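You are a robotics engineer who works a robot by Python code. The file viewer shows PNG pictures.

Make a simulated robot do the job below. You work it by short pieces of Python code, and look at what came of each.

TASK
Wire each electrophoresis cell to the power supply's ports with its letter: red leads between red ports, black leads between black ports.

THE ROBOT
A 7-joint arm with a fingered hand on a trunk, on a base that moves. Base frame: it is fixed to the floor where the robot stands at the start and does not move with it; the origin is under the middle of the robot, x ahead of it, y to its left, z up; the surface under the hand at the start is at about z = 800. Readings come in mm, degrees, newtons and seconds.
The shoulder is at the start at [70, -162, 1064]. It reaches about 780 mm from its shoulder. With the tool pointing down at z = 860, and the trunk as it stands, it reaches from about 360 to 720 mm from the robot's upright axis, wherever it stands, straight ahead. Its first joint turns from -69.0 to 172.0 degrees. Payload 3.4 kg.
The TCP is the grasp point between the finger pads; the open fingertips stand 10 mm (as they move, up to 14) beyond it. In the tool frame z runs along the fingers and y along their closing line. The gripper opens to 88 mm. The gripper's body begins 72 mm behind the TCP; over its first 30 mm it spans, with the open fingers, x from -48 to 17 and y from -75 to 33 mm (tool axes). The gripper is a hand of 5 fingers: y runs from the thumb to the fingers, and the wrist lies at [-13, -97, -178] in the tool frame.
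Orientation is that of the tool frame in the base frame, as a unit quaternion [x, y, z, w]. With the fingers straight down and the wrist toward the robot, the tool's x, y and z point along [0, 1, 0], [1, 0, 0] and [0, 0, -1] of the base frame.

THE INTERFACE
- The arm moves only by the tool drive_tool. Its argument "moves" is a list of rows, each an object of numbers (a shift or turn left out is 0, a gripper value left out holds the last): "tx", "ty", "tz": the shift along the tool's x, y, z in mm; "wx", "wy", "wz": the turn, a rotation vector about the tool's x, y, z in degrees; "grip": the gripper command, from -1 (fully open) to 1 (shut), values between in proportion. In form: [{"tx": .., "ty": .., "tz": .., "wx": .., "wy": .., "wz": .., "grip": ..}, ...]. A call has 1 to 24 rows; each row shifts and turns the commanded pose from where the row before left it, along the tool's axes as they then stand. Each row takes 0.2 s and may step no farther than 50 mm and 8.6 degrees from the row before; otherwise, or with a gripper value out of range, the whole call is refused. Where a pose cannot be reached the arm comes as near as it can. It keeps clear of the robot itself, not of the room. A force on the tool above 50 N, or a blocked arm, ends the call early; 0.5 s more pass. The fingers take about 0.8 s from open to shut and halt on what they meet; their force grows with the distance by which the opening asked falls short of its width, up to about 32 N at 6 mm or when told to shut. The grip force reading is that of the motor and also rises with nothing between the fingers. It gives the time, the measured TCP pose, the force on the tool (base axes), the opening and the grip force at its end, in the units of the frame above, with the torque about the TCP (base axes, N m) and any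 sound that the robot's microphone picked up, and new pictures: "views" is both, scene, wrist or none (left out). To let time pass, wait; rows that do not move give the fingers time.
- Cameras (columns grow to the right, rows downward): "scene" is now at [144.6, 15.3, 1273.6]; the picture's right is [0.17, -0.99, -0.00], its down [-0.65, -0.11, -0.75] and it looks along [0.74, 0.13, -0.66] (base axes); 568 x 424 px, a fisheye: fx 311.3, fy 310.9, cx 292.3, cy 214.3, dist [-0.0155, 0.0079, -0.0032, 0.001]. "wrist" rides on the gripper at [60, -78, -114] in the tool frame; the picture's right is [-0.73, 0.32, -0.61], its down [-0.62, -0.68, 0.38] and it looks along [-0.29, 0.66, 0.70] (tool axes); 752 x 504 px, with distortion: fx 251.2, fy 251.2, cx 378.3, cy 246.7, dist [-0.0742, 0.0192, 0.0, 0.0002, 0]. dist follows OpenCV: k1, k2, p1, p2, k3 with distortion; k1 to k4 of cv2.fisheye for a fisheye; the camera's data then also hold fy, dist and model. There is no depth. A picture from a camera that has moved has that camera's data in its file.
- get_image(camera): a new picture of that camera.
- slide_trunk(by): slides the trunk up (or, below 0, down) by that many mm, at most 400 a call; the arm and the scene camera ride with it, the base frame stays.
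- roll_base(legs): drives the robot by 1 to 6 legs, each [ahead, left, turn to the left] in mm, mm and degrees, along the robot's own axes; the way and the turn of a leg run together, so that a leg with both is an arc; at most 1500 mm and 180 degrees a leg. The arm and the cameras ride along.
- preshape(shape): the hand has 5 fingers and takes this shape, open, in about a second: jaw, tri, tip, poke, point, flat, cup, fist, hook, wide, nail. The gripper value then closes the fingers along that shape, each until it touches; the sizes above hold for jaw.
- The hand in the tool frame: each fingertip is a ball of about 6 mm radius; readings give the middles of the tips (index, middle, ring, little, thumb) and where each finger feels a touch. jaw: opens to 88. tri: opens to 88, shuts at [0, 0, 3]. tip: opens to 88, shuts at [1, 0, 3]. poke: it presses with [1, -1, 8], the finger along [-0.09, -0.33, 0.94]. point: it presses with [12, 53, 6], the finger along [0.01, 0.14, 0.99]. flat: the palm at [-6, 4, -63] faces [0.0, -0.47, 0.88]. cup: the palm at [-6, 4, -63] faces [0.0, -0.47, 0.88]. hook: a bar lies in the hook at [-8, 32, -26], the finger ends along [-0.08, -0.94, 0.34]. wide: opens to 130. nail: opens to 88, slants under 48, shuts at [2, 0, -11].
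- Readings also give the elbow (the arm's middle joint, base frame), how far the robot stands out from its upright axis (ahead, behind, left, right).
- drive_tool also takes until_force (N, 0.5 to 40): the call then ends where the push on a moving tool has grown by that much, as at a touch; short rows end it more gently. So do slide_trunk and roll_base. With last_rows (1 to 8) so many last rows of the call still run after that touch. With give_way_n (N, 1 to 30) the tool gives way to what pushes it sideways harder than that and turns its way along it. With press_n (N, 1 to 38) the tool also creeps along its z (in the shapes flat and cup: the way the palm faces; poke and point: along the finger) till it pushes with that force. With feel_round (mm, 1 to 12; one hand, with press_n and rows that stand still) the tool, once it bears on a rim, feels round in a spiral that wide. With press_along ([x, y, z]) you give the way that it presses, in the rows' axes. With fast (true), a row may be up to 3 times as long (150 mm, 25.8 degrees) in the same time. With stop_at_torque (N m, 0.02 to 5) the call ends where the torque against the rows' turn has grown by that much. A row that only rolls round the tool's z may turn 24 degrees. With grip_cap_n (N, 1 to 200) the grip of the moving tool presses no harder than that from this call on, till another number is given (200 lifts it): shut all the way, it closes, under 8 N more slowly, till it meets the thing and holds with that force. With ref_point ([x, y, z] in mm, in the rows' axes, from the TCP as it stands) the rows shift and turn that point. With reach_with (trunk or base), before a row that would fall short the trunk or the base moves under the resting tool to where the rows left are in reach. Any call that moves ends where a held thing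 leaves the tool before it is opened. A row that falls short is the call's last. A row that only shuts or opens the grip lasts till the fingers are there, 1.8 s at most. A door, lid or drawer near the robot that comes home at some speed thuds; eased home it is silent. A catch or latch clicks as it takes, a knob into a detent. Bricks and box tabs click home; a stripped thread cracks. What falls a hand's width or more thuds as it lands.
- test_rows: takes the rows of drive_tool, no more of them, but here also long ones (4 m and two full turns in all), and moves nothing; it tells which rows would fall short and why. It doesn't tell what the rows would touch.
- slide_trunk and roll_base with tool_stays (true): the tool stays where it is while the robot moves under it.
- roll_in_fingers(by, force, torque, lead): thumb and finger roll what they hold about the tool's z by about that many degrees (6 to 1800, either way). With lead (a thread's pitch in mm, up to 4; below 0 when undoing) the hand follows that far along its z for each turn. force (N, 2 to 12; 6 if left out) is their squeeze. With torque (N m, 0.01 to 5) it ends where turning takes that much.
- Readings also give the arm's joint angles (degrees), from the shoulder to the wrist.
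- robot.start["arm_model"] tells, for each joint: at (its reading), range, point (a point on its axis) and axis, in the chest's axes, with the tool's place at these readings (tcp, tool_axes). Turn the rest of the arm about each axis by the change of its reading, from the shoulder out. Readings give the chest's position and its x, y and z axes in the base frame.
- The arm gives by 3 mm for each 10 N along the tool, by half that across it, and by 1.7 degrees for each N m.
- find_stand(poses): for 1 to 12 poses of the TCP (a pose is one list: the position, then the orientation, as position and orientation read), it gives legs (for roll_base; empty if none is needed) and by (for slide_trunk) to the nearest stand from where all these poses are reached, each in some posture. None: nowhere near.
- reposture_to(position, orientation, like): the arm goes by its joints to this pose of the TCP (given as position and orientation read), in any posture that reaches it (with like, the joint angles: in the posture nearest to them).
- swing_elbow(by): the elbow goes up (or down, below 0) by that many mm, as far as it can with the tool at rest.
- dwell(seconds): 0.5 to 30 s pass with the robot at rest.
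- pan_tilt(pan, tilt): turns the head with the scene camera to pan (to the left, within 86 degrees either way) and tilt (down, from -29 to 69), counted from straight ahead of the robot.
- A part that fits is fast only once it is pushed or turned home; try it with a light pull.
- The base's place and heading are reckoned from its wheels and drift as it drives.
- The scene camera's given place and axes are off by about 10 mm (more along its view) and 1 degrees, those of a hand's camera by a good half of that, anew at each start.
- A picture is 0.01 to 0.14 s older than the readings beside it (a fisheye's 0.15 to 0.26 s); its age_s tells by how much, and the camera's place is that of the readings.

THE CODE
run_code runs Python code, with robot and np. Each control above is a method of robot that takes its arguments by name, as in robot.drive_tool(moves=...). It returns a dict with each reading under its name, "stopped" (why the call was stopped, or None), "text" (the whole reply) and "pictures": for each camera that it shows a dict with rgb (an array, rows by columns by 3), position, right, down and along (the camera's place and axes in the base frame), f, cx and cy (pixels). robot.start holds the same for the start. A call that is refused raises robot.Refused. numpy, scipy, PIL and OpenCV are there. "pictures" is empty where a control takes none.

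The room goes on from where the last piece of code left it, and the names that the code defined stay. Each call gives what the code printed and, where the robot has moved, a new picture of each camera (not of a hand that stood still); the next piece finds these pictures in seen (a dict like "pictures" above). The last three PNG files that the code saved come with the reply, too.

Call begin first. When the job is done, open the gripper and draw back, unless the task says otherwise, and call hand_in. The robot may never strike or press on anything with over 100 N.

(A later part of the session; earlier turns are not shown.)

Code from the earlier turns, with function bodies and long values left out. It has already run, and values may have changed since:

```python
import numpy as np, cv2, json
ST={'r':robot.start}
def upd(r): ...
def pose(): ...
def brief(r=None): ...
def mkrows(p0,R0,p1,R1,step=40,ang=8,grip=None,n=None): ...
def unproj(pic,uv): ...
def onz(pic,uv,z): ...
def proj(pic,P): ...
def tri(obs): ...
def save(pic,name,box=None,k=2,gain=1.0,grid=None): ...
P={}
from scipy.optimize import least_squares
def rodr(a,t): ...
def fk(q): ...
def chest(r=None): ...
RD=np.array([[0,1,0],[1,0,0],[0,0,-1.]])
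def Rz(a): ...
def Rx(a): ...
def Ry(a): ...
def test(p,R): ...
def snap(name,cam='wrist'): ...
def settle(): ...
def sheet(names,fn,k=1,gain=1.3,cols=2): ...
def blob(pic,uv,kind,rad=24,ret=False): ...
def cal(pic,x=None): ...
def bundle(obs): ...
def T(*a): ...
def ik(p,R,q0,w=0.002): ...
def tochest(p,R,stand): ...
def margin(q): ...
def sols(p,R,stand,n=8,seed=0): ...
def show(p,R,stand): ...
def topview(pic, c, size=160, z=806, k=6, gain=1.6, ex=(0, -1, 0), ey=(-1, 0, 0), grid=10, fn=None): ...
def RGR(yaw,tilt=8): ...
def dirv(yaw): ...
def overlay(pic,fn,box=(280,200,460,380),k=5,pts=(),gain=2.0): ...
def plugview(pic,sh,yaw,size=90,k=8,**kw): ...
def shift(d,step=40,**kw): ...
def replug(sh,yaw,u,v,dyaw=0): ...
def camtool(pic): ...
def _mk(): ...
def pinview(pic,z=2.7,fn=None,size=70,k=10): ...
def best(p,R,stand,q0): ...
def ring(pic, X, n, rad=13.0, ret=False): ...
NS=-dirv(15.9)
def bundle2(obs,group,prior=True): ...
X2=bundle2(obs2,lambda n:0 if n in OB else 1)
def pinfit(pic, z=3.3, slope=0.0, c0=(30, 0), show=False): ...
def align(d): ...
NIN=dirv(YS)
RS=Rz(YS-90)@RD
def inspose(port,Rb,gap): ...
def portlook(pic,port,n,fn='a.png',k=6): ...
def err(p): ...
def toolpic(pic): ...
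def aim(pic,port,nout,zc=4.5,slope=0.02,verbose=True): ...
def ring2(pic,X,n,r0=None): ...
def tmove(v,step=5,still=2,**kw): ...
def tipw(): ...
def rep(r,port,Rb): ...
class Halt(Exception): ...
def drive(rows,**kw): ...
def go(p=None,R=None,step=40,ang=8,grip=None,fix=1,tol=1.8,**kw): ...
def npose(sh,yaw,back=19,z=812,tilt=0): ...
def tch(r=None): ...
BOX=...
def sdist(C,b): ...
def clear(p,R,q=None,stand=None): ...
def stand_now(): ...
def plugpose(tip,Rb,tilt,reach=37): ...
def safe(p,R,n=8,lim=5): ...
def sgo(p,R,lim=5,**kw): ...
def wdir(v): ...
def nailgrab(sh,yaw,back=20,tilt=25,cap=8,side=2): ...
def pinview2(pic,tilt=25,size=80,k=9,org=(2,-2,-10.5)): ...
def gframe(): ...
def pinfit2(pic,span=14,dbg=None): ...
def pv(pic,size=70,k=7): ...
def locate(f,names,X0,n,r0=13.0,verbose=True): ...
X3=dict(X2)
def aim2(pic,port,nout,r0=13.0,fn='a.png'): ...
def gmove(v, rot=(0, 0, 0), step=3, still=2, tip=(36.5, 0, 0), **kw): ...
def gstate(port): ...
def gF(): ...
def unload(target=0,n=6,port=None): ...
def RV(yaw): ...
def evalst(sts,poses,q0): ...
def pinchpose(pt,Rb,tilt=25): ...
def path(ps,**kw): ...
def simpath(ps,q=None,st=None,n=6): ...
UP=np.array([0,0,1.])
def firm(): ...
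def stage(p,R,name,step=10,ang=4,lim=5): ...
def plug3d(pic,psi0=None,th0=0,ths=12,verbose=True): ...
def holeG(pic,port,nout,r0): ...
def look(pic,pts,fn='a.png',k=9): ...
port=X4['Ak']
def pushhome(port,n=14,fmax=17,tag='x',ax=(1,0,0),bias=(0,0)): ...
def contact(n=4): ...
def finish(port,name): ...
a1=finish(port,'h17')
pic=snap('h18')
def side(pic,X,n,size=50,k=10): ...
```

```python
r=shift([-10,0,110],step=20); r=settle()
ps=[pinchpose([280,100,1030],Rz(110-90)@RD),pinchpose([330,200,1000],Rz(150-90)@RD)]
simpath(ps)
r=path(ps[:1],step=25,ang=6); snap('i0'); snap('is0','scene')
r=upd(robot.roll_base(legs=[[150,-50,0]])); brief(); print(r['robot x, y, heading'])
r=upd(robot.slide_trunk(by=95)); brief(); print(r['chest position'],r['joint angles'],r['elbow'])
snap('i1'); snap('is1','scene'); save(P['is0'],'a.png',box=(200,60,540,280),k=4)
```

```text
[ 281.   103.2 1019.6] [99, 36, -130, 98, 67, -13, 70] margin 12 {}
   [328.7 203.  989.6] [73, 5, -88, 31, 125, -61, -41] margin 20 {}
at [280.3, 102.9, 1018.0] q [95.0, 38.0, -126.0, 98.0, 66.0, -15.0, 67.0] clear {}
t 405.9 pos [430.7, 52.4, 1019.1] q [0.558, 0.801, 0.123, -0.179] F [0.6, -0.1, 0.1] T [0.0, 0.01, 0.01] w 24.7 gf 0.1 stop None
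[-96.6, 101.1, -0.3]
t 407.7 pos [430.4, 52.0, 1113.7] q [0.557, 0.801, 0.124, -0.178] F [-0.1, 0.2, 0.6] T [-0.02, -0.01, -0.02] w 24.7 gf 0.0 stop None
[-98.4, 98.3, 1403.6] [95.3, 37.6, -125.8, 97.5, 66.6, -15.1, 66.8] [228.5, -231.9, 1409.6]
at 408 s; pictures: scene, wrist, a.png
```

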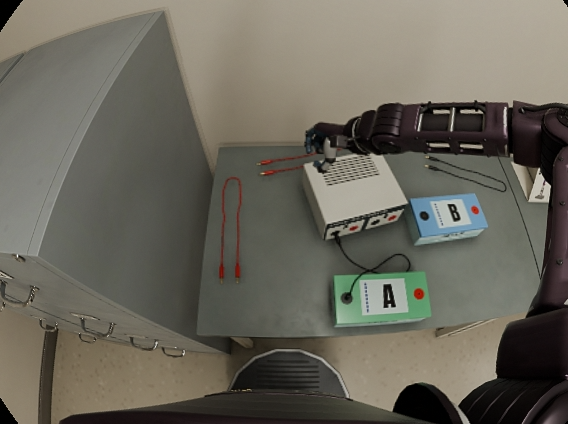

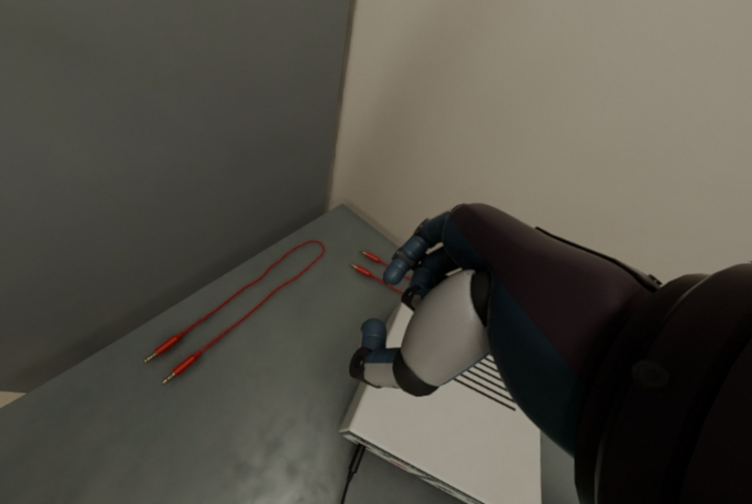

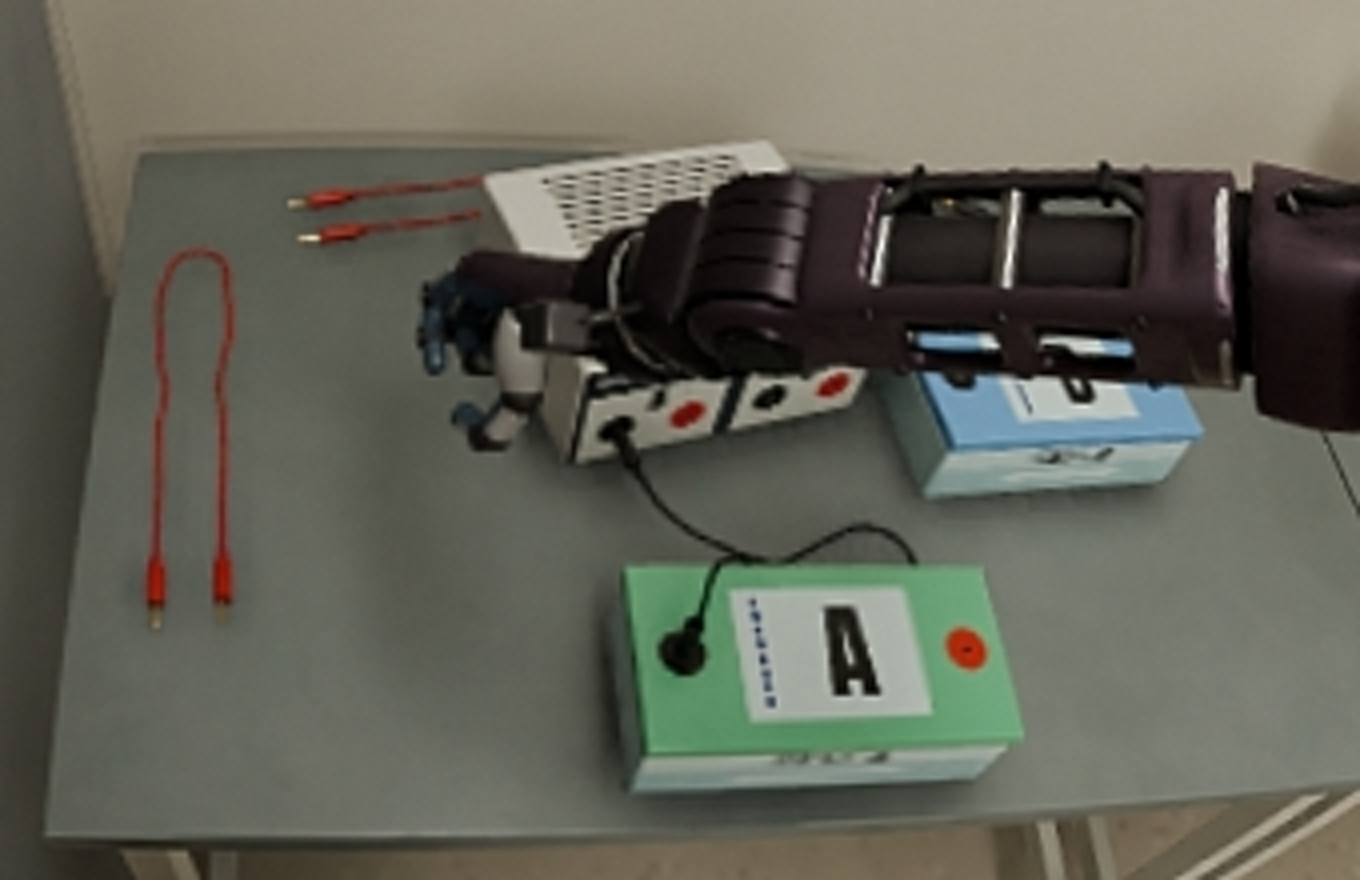

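```python
BOX['Akplug']=((220,-41),0,(6,6),922)
sh=np.array([292.,230,806.2]); yaw=184
ps=[pinchpose([340,180,1000],Rz(150-90)@RD),npose(sh,yaw,back=21,z=900,tilt=25),npose(sh,yaw,back=21,z=835,tilt=25)]
simpath(ps+[npose(sh,yaw,back=21,z=807,tilt=25)])
r=path(ps,step=25,ang=6); r=drive([{'grip':0.5},{}]); tch()
pic=snap('i2'); save(np.hstack([overlay(pic,None,k=4),plugview(pic,sh,yaw)]),'a.png',k=1)
```

```text
[338.7 183.  989.6] [65, 19, -105, 75, 110, -28, -17] margin 15 {}
   [310.1 231.3 889.2] [50, -15, -92, 12, 121, -63, -79] margin -21 {}
   [310.1 231.3 824.2] [45, -14, -91, 12, 119, -57, -83] margin -56 {'table': (30, 13)}
   [310.1 231.3 796.2] [43, -13, -91, 12, 119, -54, -84] margin -73 {'table': (2, 13)}
at [339.2, 183.4, 990.7] q [65.0, 19.0, -105.0, 75.0, 110.0, -28.0, -17.0] clear {}
Traceback (most recent call last):
  File "code79", line 6, in <module>
    r=path(ps,step=25,ang=6); r=drive([{'grip':0.5},{}]); tch()
  File "code59", line 9, in path
    for p,R in ps: r=sgo(p,R,**kw)
                     ~~~^^^^^^^^^^
  File "code43", line 14, in sgo
    w=safe(p,R,lim=lim); r=go(p,R,**kw); print('at',r['position'],'q',np.round(r['joint angles']).tolist(),'clear',w); return r
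  File "code43", line 11, in safe
    if any(v[0]<lim for v in worst.values()) or not t.startswith('every'): raise Halt(str(worst)+t)
                                                                           ^^^^^^^^^^^^^^^^^^^^^^^^
Halt: {}would fall short: row 2 (row 2: the arm is stretched; short by 25.0 mm and 7.0 degrees; the last pose is in reach with the trunk moved by -150.0 mm; with reach_with the robot looks for a place from which the rows are in reach)
at 410 s; pictures: scene, wrist
```

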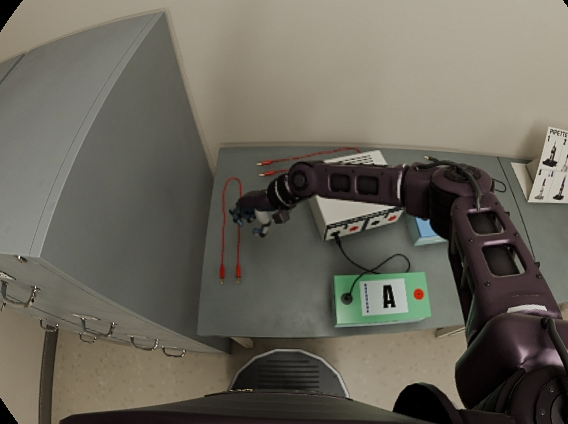

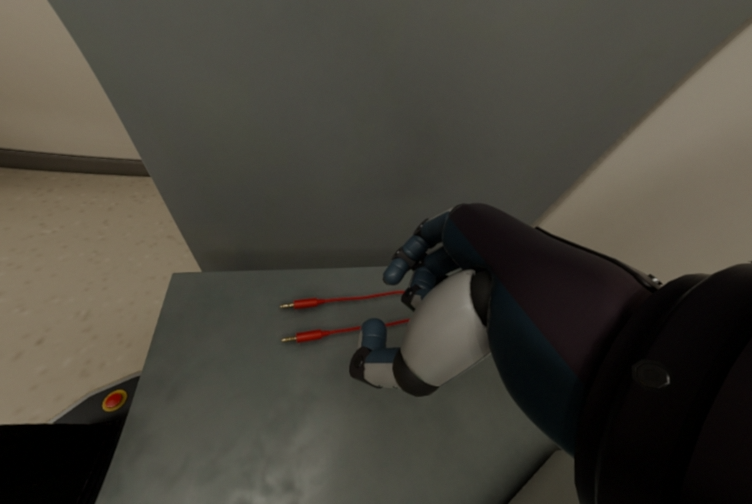

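```python
st=stand_now(); qn=np.array(ST['r']['joint angles'])
evalst([(st[0],st[1],st[2],z) for z in (1150,1220,1270)],[npose(sh,yaw,back=21,z=807,tilt=25)],qn)
r=upd(robot.slide_trunk(by=-190,tool_stays=True)); brief(); print(r['chest position'],r['joint angles'],r['elbow'])
simpath(ps[1:]+[npose(sh,yaw,back=21,z=807,tilt=25)])
```

```text
(-98.6, 99.2, -0.3, 1150)
     (26, [73, 4, -105, 62, 130, -55, -48], {})
(-98.6, 99.2, -0.3, 1220)
     (21, [63, -2, -104, 45, 129, -58, -59], {})
(-98.6, 99.2, -0.3, 1270)
     (-1, [55, -16, -105, 12, 135, -67, -77], {})
t 413.4 pos [339.6, 183.8, 991.1] q [0.254, 0.943, 0.056, -0.208] F [-0.1, 0.3, 0.6] T [0.02, 0.01, -0.05] w 24.7 gf 0.0 stop None
[-99.1, 100.3, 1217.8] [91.9, 25.8, -106.6, 98.1, 111.0, -33.8, 6.8] [260.1, -171.4, 1219.2]
   [310.1 231.3 889.2] [72, 6, -98, 66, 122, -59, -42] margin 22 {}
   [310.1 231.3 824.2] [65, 2, -98, 54, 122, -59, -51] margin 22 {'table': (30, 13)}
   [310.1 231.3 796.2] [61, -1, -98, 46, 122, -60, -57] margin 21 {'table': (2, 13)}
at 413 s; pictures: scene, wrist
```

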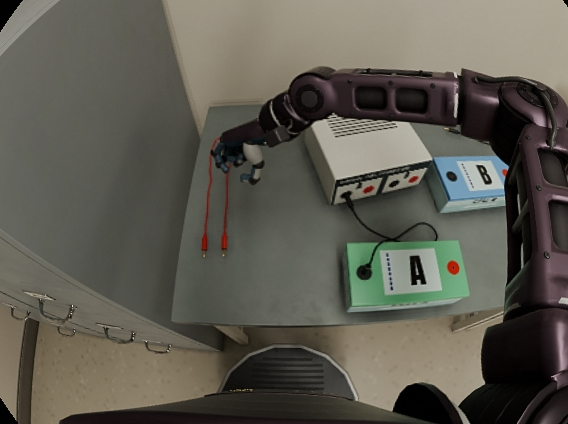

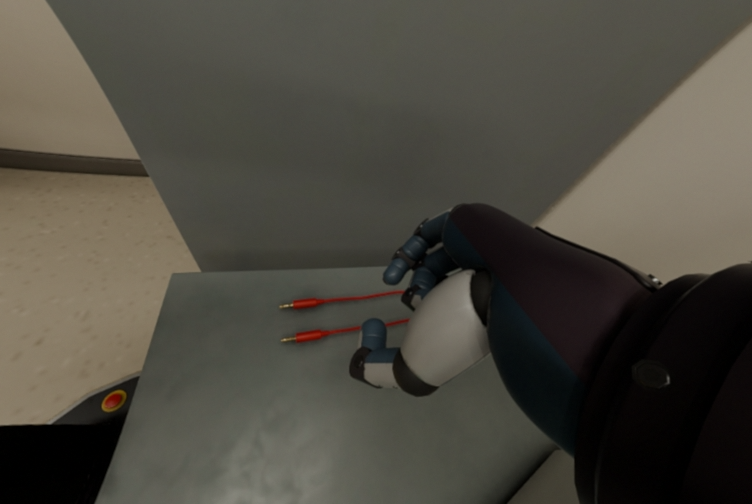

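```python
r=path(ps[1:],step=20,ang=6); r=drive([{'grip':0.5},{}]); tch()
pic=snap('i2'); save(np.hstack([overlay(pic,None,k=4),plugview(pic,sh,yaw)]),'a.png',k=1)
```

```text
at [309.8, 230.6, 889.3] q [72.0, 6.0, -98.0, 67.0, 122.0, -59.0, -41.0] clear {}
at [311.3, 231.4, 823.0] q [64.0, 2.0, -97.0, 55.0, 120.0, -59.0, -50.0] clear {}
  z 823.1 w 22.5 gf 0.0 F [-0.57, 0.12, 0.04] idx [1.4, 17.8, -10.4] None th [2.0, -16.3, -12.0] None others
at 417 s; pictures: scene, wrist, a.png
```

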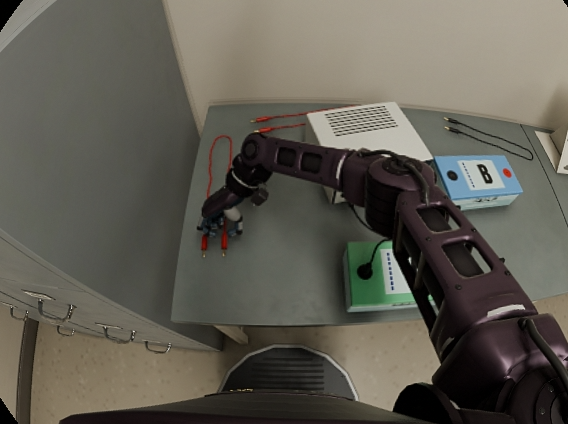

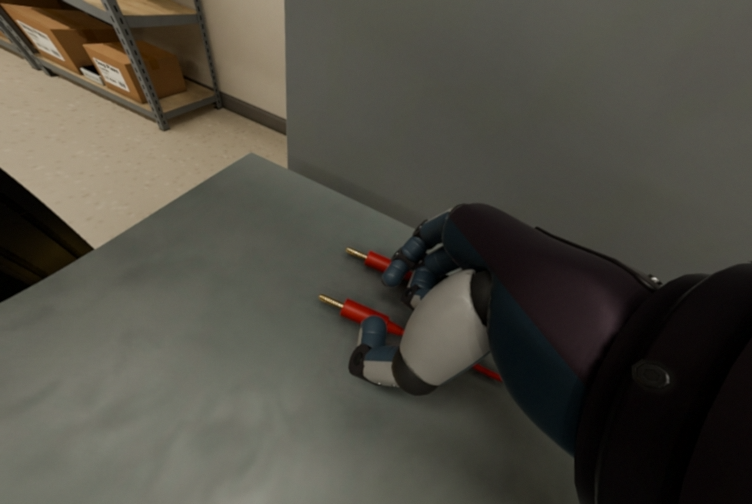

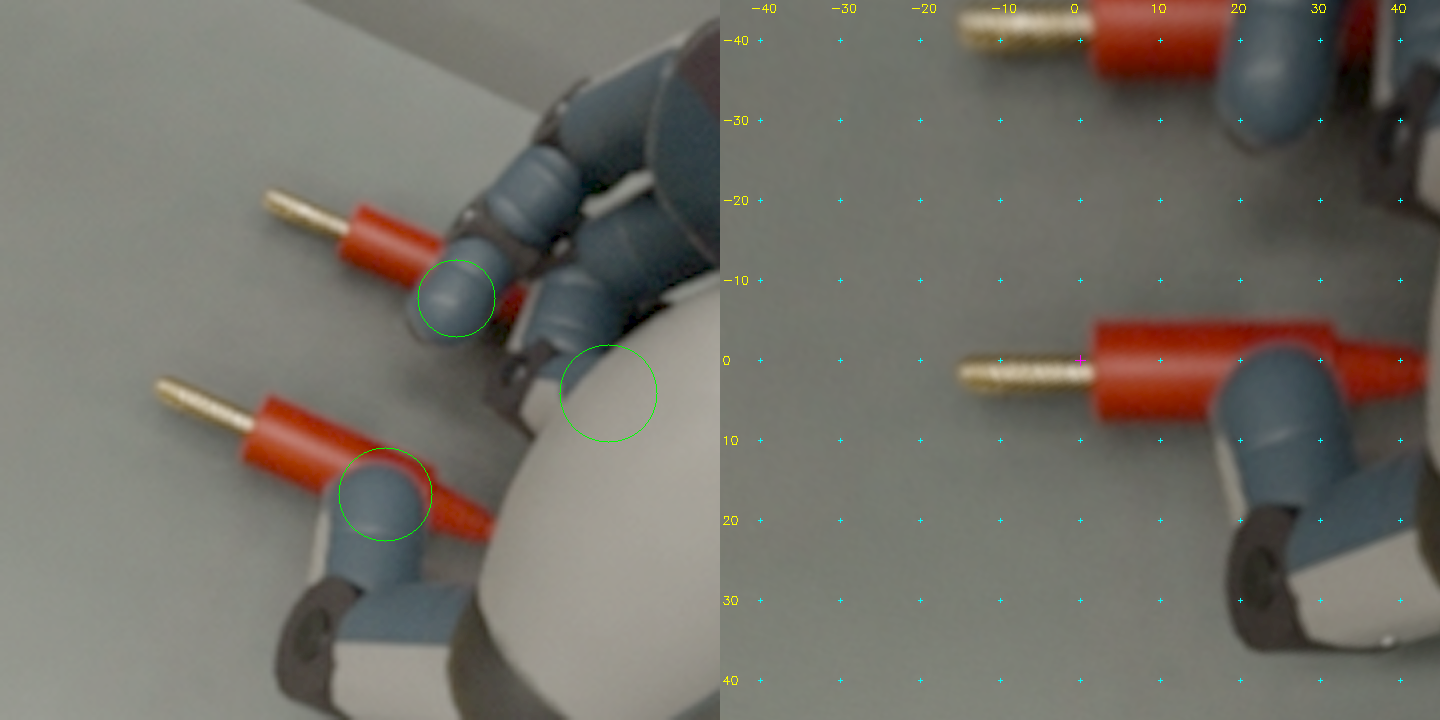

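```python
sh,yaw=replug(sh,yaw,2,1.5)
nailgrab(sh,yaw,back=21); firm(); pic=snap('i3'); plug3d(pic); contact(2)
save(np.hstack([pv(P['g0'],80,9),pv(pic,80,9)]),'a.png',k=1)
```

```text
z 804.4 w 21.9 gf 0.0 F [-0.32, -0.39, -0.15] idx [1.4, 17.8, -10.4] None th [1.5, -17.3, -12.2] None others 
  [stop] stopped in row 9: the force on the tool changed by as much as was asked; the commanded pose now lies on the row's line, as far along as the tool got
  z 796.1 w 22.5 gf 0.1 F [0.2, 0.5, 1.8] idx [1.6, 17.3, -10.5] None th [2.0, -17.6, -10.8] [-2.3, -16.3, -5.3] others 
  z 796.2 w 22.4 gf 0.2 F [0.58, -0.49, 1.41] idx [2.0, 17.5, -10.4] None th [2.0, -17.6, -10.8] [-1.7, -14.5, -5.6] others 
  z 795.3 w 7.7 gf 5.2 F [0.33, -0.26, 2.53] idx [3.1, 8.1, -11.0] [1.4, 5.8, -9.2] th [1.6, -12.9, -12.7] [1.0, -9.2, -9.9] others 
  z 803.6 w 7.4 gf 3.4 F [0.2, -0.25, 0.02] idx [3.5, 8.0, -10.4] [3.4, 4.4, -9.6] th [1.6, -12.9, -12.7] [1.5, -8.0, -10.2] others 
  z 803.6 w 6.8 gf 4.9 F [0.03, -0.02, -0.22] idx [3.5, 8.0, -10.4] [3.0, 4.4, -9.6] th [1.6, -12.9, -12.7] [2.3, -8.1, -12.0] others 
  z 803.6 w 5.8 gf 8.9 F [-0.07, -0.06, -0.35] idx [5.6, 7.1, -10.1] [4.6, 3.8, -10.1] th [1.6, -10.7, -11.7] [2.8, -8.0, -10.2] others 
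  pin base [19.9 -2.9] tip [37.  -5.3] ang -7.9 wid 4.5
  plug pitch 4.6 yaw -10.3 (fingers -9.9) shoulder 20.2 tip [36.2 -6.8 -3. ] pinch [ 0.  -0.2 -0. ]
  contacts G [ 2.4  6.  -0.4] [ 1.2 -6.1 -0.1] tips [ 3.4  9.1 -1.2] [-0.9 -8.7 -0.9] F [-0.1 -0.1  0.2] gf 9.1 mid None
at 429 s; pictures: scene, wrist, a.png
```

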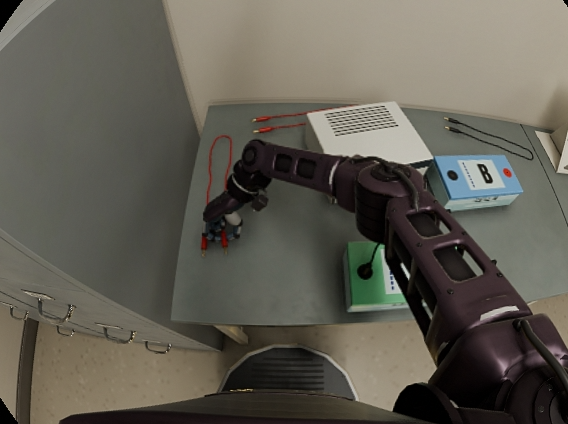

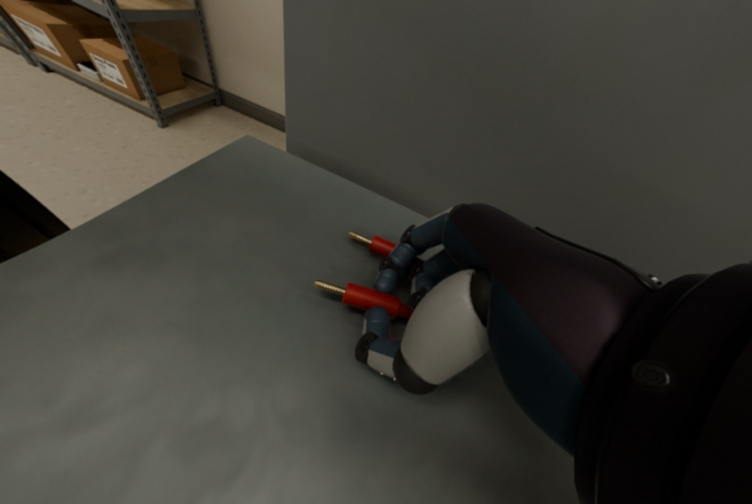

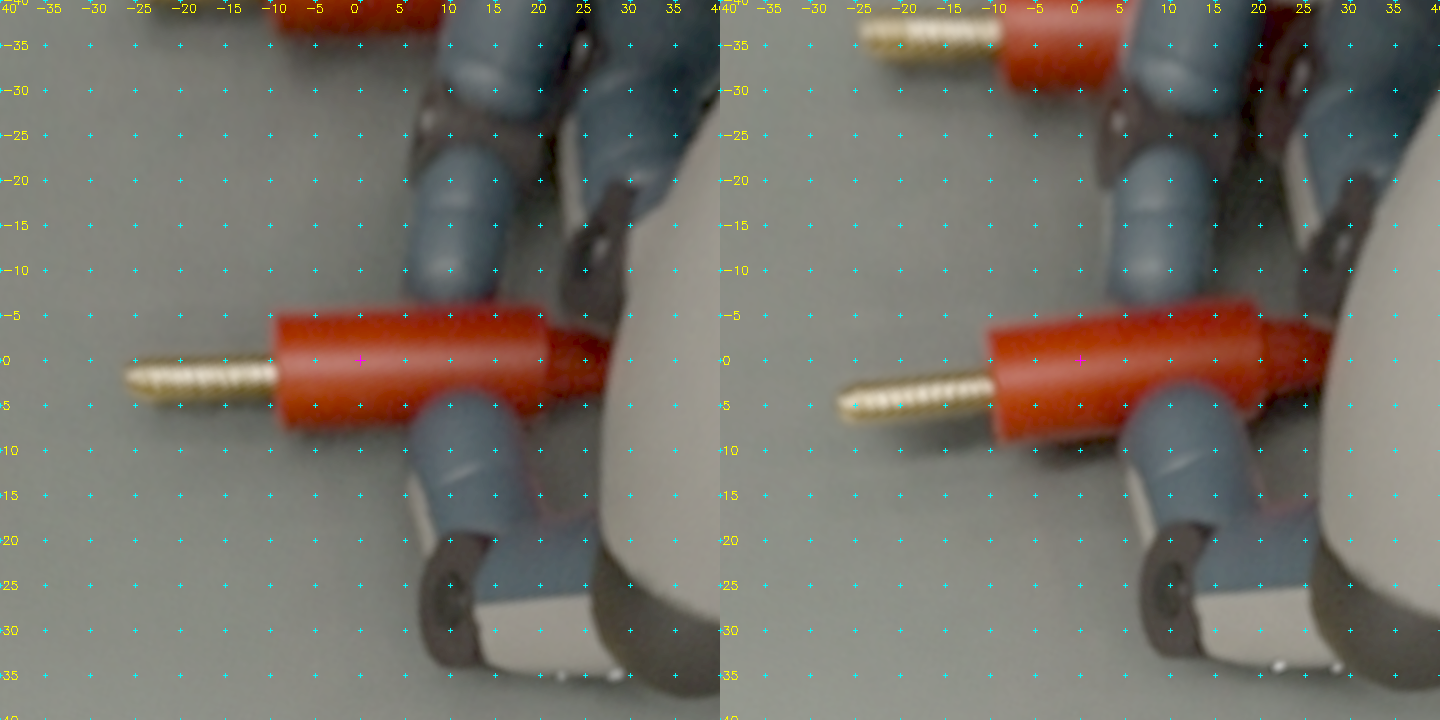

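```python
ims=[]
stage(*pinchpose([335,225,880],Rz(178-90)@RD),'i4')
stage(*pinchpose([360,175,930],Rz(130-90)@RD),'i5')
stage(*pinchpose([360,110,940],Rz(85-90)@RD),'i6')
save(np.hstack(ims),'a.png',k=1); print(ST['r']['elbow'])
```

```text
at [334.0, 226.6, 869.8] q [71.0, 6.0, -98.0, 62.0, 123.0, -56.0, -42.0] clear {}
  z 869.8 w 5.9 gf 8.7 F [0.23, -0.41, -0.46] idx [5.6, 7.1, -10.1] [4.1, 4.2, -9.4] th [4.0, -11.6, -11.8] [4.3, -7.6, -11.3] others 
  pin base [21.1 -2.1] tip [41.5  1.3] ang 9.7 wid 5.1
at [357.4, 178.0, 921.6] q [92.0, 24.0, -120.0, 101.0, 66.0, -18.0, 62.0] clear {}
  z 921.6 w 5.8 gf 9.3 F [-0.19, -0.36, 0.22] idx [5.6, 7.1, -10.1] [4.4, 4.3, -9.8] th [4.0, -11.6, -11.8] [4.8, -8.8, -9.9] others 
  pin base [20.7 -0.6] tip [38.1 -0.3] ang 1.1 wid 5.0
at [363.5, 113.7, 930.2] q [73.0, 35.0, -98.0, 121.0, 26.0, -67.0, 114.0] clear {}
  z 930.2 w 6.0 gf 9.1 F [0.24, -0.19, -0.07] idx [4.2, 6.7, -10.8] [3.8, 3.8, -9.6] th [5.1, -12.0, -11.3] [4.1, -7.9, -11.0] others 
  pin base [21.1  1.3] tip [38.4  3.8] ang 8.4 wid 4.5
[222.3, -222.0, 1130.5]
at 437 s; pictures: scene, wrist, a.png
```

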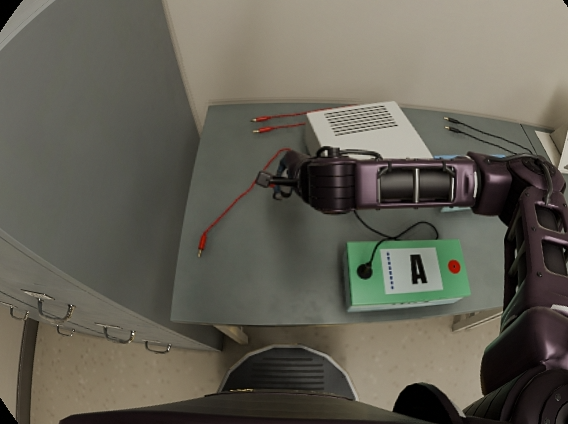

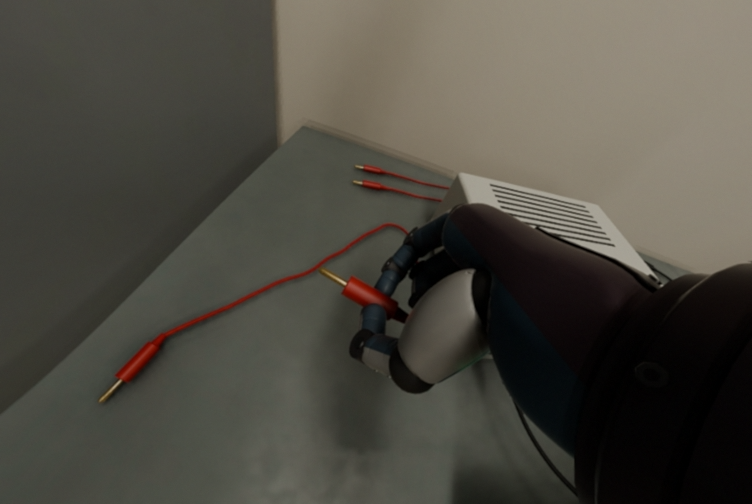

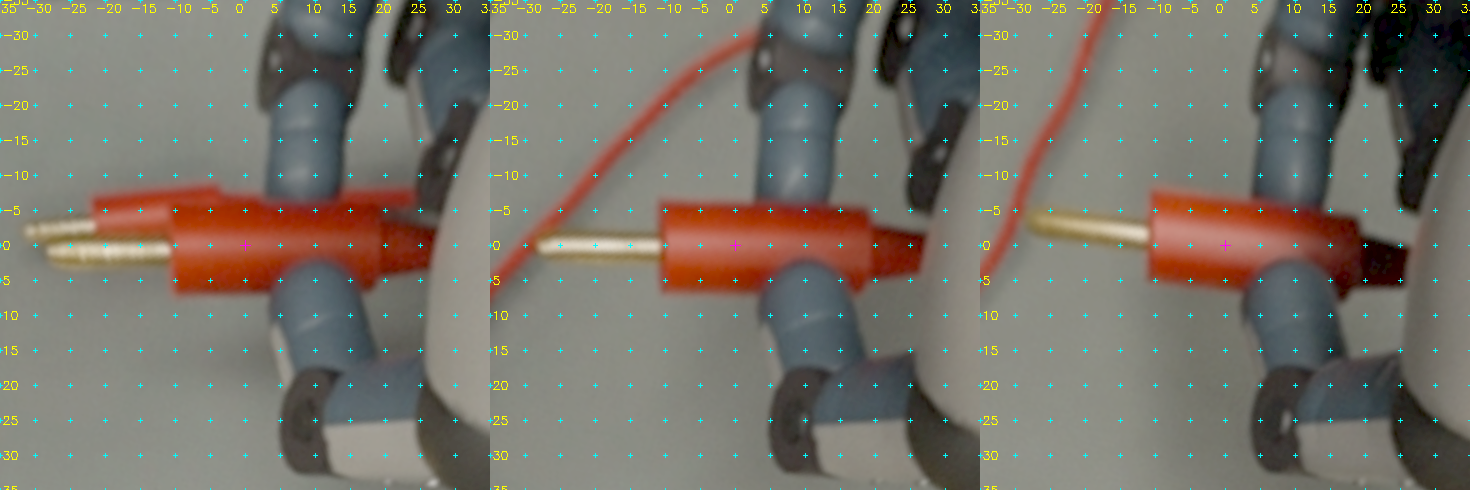

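```python
r=upd(robot.slide_trunk(by=180,tool_stays=True)); brief(); print(r['chest position'],r['joint angles'],r['elbow'])
r=upd(robot.swing_elbow(by=-200)); brief(); print(r['joint angles'],r['elbow']); tch()
ims=[]
stage(*pinchpose([350,40,950],Rz(55-90)@RD),'i7')
save(snap('is7','scene'),'a.png',box=(180,140,460,330),k=4)
```

```text
t 440.4 pos [363.1, 113.6, 928.6] q [0.72, 0.659, 0.157, -0.147] F [0.3, -0.2, 0.0] T [0.03, 0.01, 0.0] w 5.0 gf 8.8 stop None
[-98.2, 98.5, 1394.2] [51.9, 27.5, -103.2, 92.8, 1.8, -47.4, 120.7] [193.2, -180.4, 1214.4]
t 442.6 pos [362.3, 113.7, 928.7] q [0.719, 0.661, 0.159, -0.145] F [0.0, 0.7, -0.4] T [0.02, -0.01, -0.01] w 4.7 gf 8.8 stop None
[3.1, 1.3, -21.6, 93.0, 4.8, -52.0, 34.0] [11.9, -57.9, 1091.5]
  z 928.7 w 4.7 gf 8.8 F [0.0, 0.7, -0.4] idx [2.9, 7.4, -9.9] [2.4, 4.0, -9.9] th [3.5, -10.7, -12.1] [3.1, -8.9, -10.2] others 
at [352.6, 41.9, 940.0] q [-4.0, 2.0, -20.0, 103.0, -20.0, -60.0, 68.0] clear {}
  z 940.0 w 4.8 gf 9.1 F [-0.17, -0.14, -0.17] idx [2.9, 7.4, -9.9] [2.3, 2.7, -9.8] th [3.0, -11.8, -10.6] [3.2, -7.6, -10.1] others 
  pin base [20.4 -0.2] tip [37.9  0.9] ang 3.7 wid 4.5
at 445 s; pictures: scene, wrist, a.png
```

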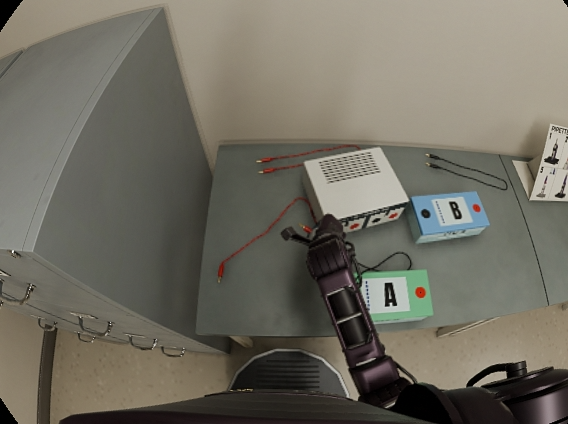

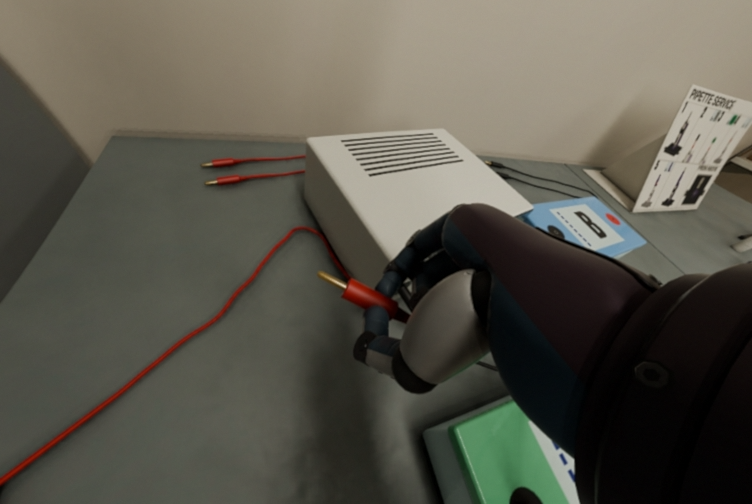

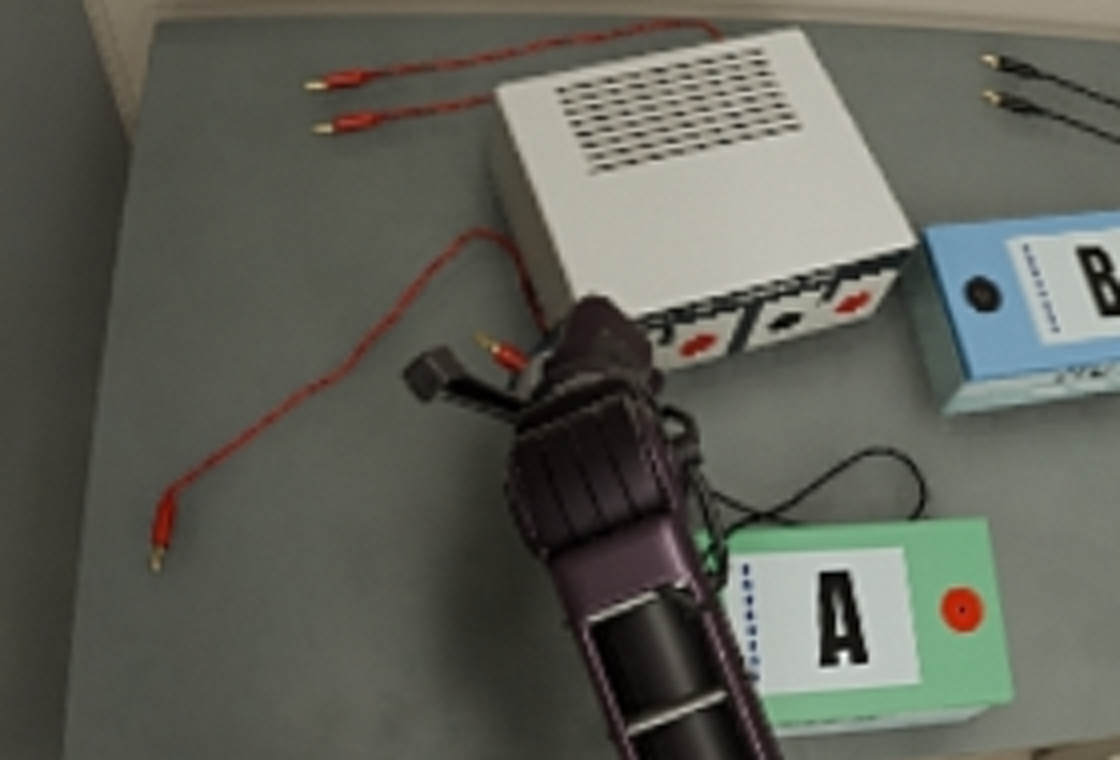

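```python
ims=[]; Rb=RS@Rx(5); port=X2['SAr']+[1,-0.5,-0.7]
stage(*pinchpose([360,-40,950],Rz(30-90)@RD),'i8')
stage(*plugpose(port-28*NIN+[0,0,75],Rb,25),'i9')
stage(*plugpose(port-26*NIN+[0,0,30],Rb,25),'i10')
save(np.hstack(ims),'a.png',k=1)
port=locate('SAr',['i8','i9','i10'],port,NS)
```

```text
at [363.6, -40.9, 939.7] q [-1.0, 6.0, -19.0, 101.0, -29.0, -70.0, 92.0] clear {}
  z 939.7 w 4.8 gf 9.2 F [-0.09, -0.5, -0.43] idx [2.9, 7.4, -9.9] [2.1, 3.3, -9.0] th [3.0, -11.8, -10.6] [2.7, -8.4, -9.9] others 
  pin base [20.5 -0.2] tip [38.   1.3] ang 4.8 wid 4.4
at [363.0, -97.8, 905.1] q [0.0, 5.0, -10.0, 93.0, -28.0, -69.0, 99.0] clear {}
  z 905.1 w 5.0 gf 8.8 F [-0.02, -0.12, -0.52] idx [2.9, 7.4, -9.9] [2.0, 3.5, -8.9] th [0.7, -11.5, -12.1] [2.4, -7.9, -10.5] others 
  pin base [19.5 -1.5] tip [37.5 -1.1] ang 1.0 wid 4.6
at [365.0, -97.4, 860.5] q [3.0, 8.0, -16.0, 81.0, -28.0, -63.0, 110.0] clear {'A': (30, 7)}
  z 860.5 w 4.9 gf 9.3 F [0.37, 0.07, 0.06] idx [2.9, 7.4, -9.9] [2.2, 3.1, -9.2] th [2.2, -12.6, -11.1] [2.5, -8.3, -9.5] others 
  pin base [20.4 -1.2] tip [37.6 -0.8] ang 1.4 wid 4.3
SAr [422.8 -82.  841.1] d [-0.2 -2.1 -0. ] [0.4, 0.1, 0.5]
at 452 s; pictures: scene, wrist, a.png
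```

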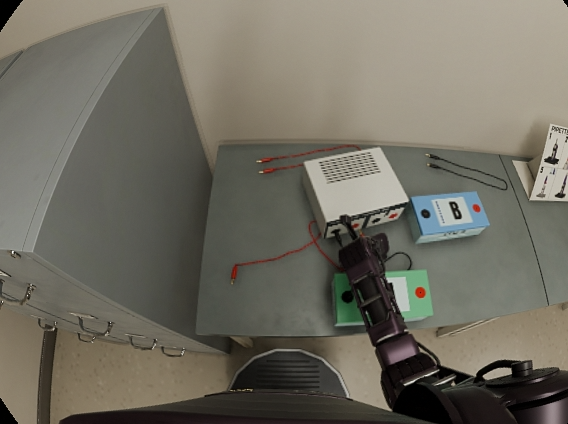

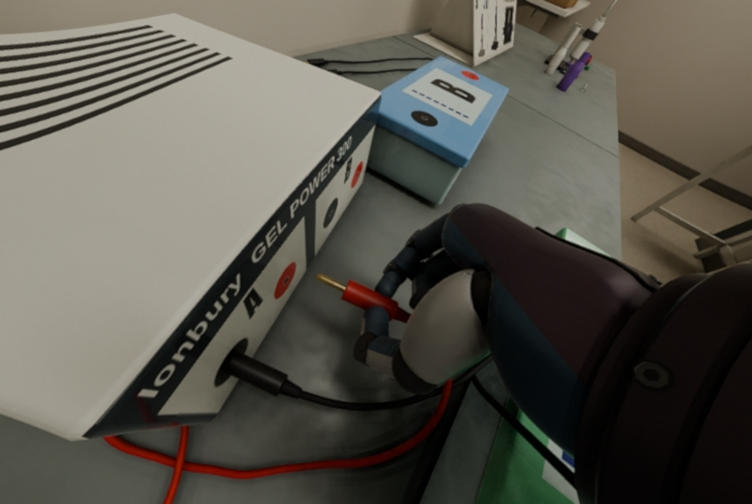

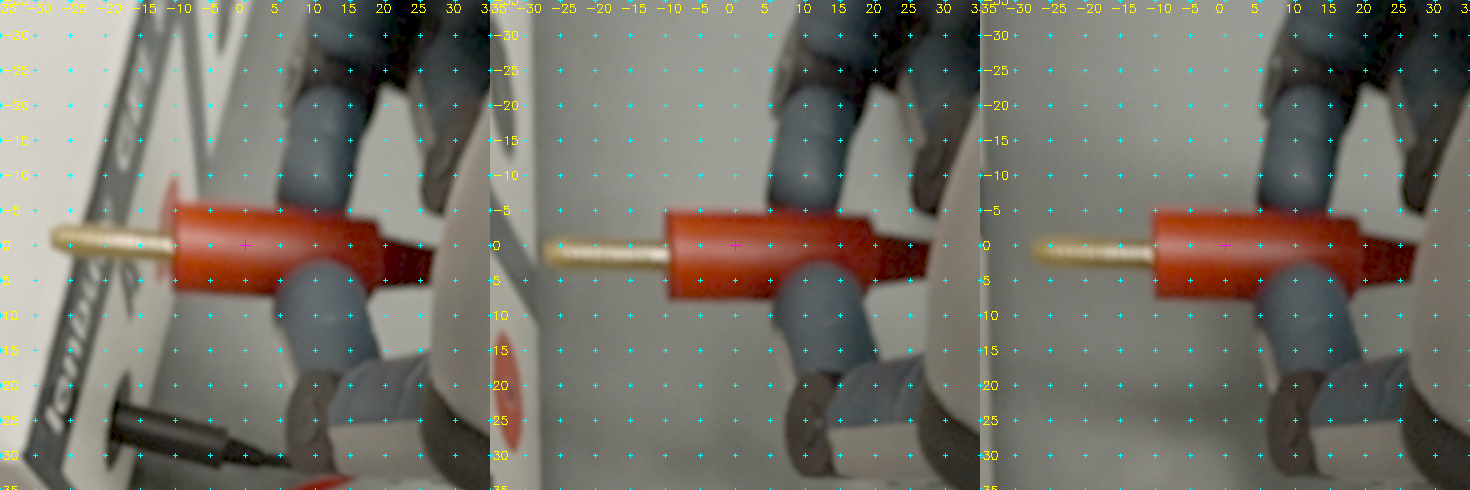

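```python
def approach(port,nout,r0,name,gap=None,turn=True):
    pic=snap(name); B,d,q=plug3d(pic); H,ax=holeG(pic,port,nout,r0); off=H-B
    print('  hole-tip',off,'lateral',off-(off@ax)*ax)
    save(np.hstack([look(pic,[H,B,B+ax*(off@ax)],None,k=8),pv(pic,80,8)]),'a.png',k=1)
    return B,d,q,H,ax
r=sgo(*plugpose(port-15*NIN+[0,0,1],Rb,25),step=6,fix=0); tch()
B,d,q,H,ax=approach(port,NS,13.0,'i11')
```

```text
at [375.2, -95.8, 832.8] q [8.0, 11.0, -23.0, 70.0, -27.0, -59.0, 119.0] clear {'A': (19, 15)}
  z 832.8 w 4.9 gf 9.3 F [0.07, 0.0, -0.46] idx [2.9, 7.4, -9.9] [3.0, 2.9, -9.5] th [3.1, -12.5, -11.7] [2.1, -7.9, -9.2] others 
  pin base [20.3 -1.6] tip [37.4 -1.7] ang -0.3 wid 4.2
  plug pitch 1.5 yaw -0.5 (fingers 1.8) shoulder 20.3 tip [37.  -2.2 -1. ] pinch [ 0.  -1.8 -0.1]
  hole [50.1 -0.6  3.9] by pose [52.2  0.9  2.3] rad 12.92 e 0.09 axis [1.0, -0.003, 0.005]
  hole-tip [13.1  1.6  4.9] lateral [-0.   1.6  4.8]
at 454 s; pictures: scene, wrist, a.png
```

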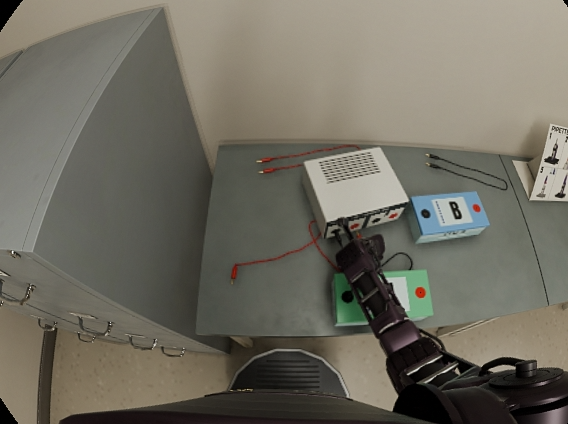

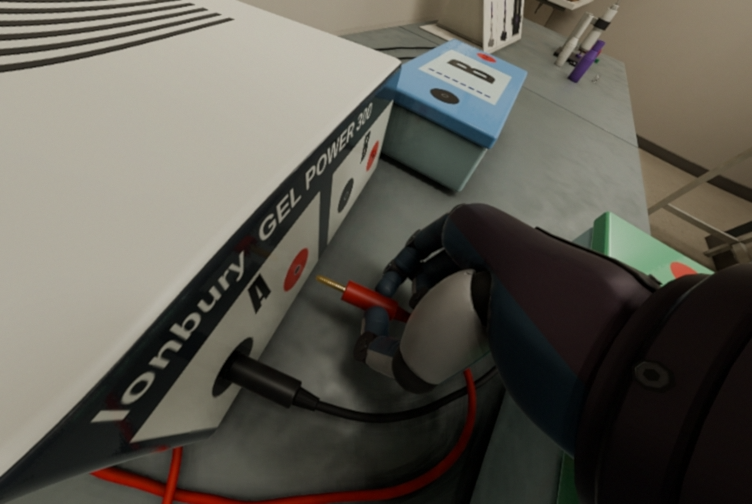

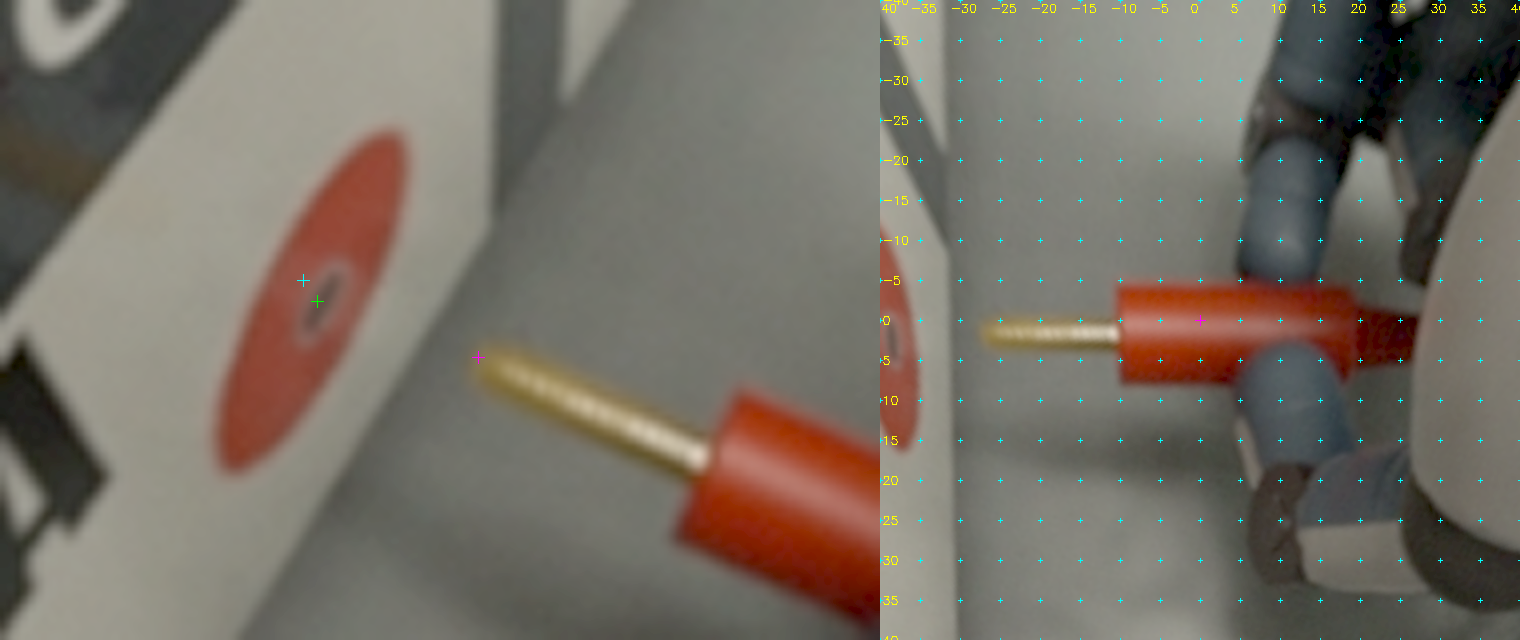

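```python
def plug3d(pic,psi0=None,th0=0,ths=12,verbose=True,z0=None):
    o,M=gframe(); c=cal(toolpic(pic)); cg=M.T@(c['position']-o); a,b=pinfit2(pic)
    f=np.array(pic['st']['fingertips']); dv=M.T@(f[0]-f[4]); t=pic['st'].get('touch')
    if psi0 is None: psi0=-np.degrees(np.arctan2(dv[0]-1.2,dv[1]))
    cm=M.T@((np.array(t[0])+t[4])/2-o) if t and t[0] and t[4] else np.zeros(3)
    def pts(x):
        th,ps,s,y0,z0=x; d=np.array([np.cos(np.radians(th))*np.cos(np.radians(ps)),np.cos(np.radians(th))*np.sin(np.radians(ps)),-np.sin(np.radians(th))])
        q=np.array([0,y0,z0]); return q+s*d,q+(s+16.7)*d,d,q
    flat=lambda q:(cg+(q-cg)*(-cg[2])/(q[2]-cg[2]))[:2]
    def res(x):
        A,B,d,q=pts(x); return np.r_[(flat(A)-a)/0.3,(flat(B)-b)/[0.45,0.25],(x[1]-psi0)/2.5,(x[4]-1.2*cm[2])/0.5,(x[3]-cm[1]+0.2)/0.5,(x[0]-th0)/ths]
    x=least_squares(res,[0,0,19.5,0,0]).x; A,B,d,q=pts(x)
    if verbose: print('  plug pitch %.1f yaw %.1f (fingers %.1f) shoulder %.1f'%(x[0],x[1],psi0,x[2]),'tip',B,'pinch',q)
    return B,d,q
r=gmove([8,0.3,2.7],step=2); tch()
B,d,q,H,ax=approach(port,NS,13.0,'i12')
```

```text
z 830.5 w 5.0 gf 9.1 F [-0.52, 0.14, 0.1] idx [2.9, 7.4, -9.9] [1.8, 2.2, -8.7] th [1.4, -11.2, -11.5] [2.3, -7.8, -10.8] others 
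  pin base [20. -2.] tip [36.9 -2.4] ang -1.2 wid 4.4
  plug pitch 2.3 yaw -2.7 (fingers -2.6) shoulder 20.0 tip [36.7 -2.8 -0.6] pinch [ 0.  -1.1  0.8]
  hole [42.2 -0.8  0.5] by pose [42.7 -0.3  0.1] rad 13.01 e 0.10 axis [1.0, -0.003, 0.005]
  hole-tip [5.6 2.  1.1] lateral [0.  2.  1.1]
at 456 s; pictures: scene, wrist, a.png
```

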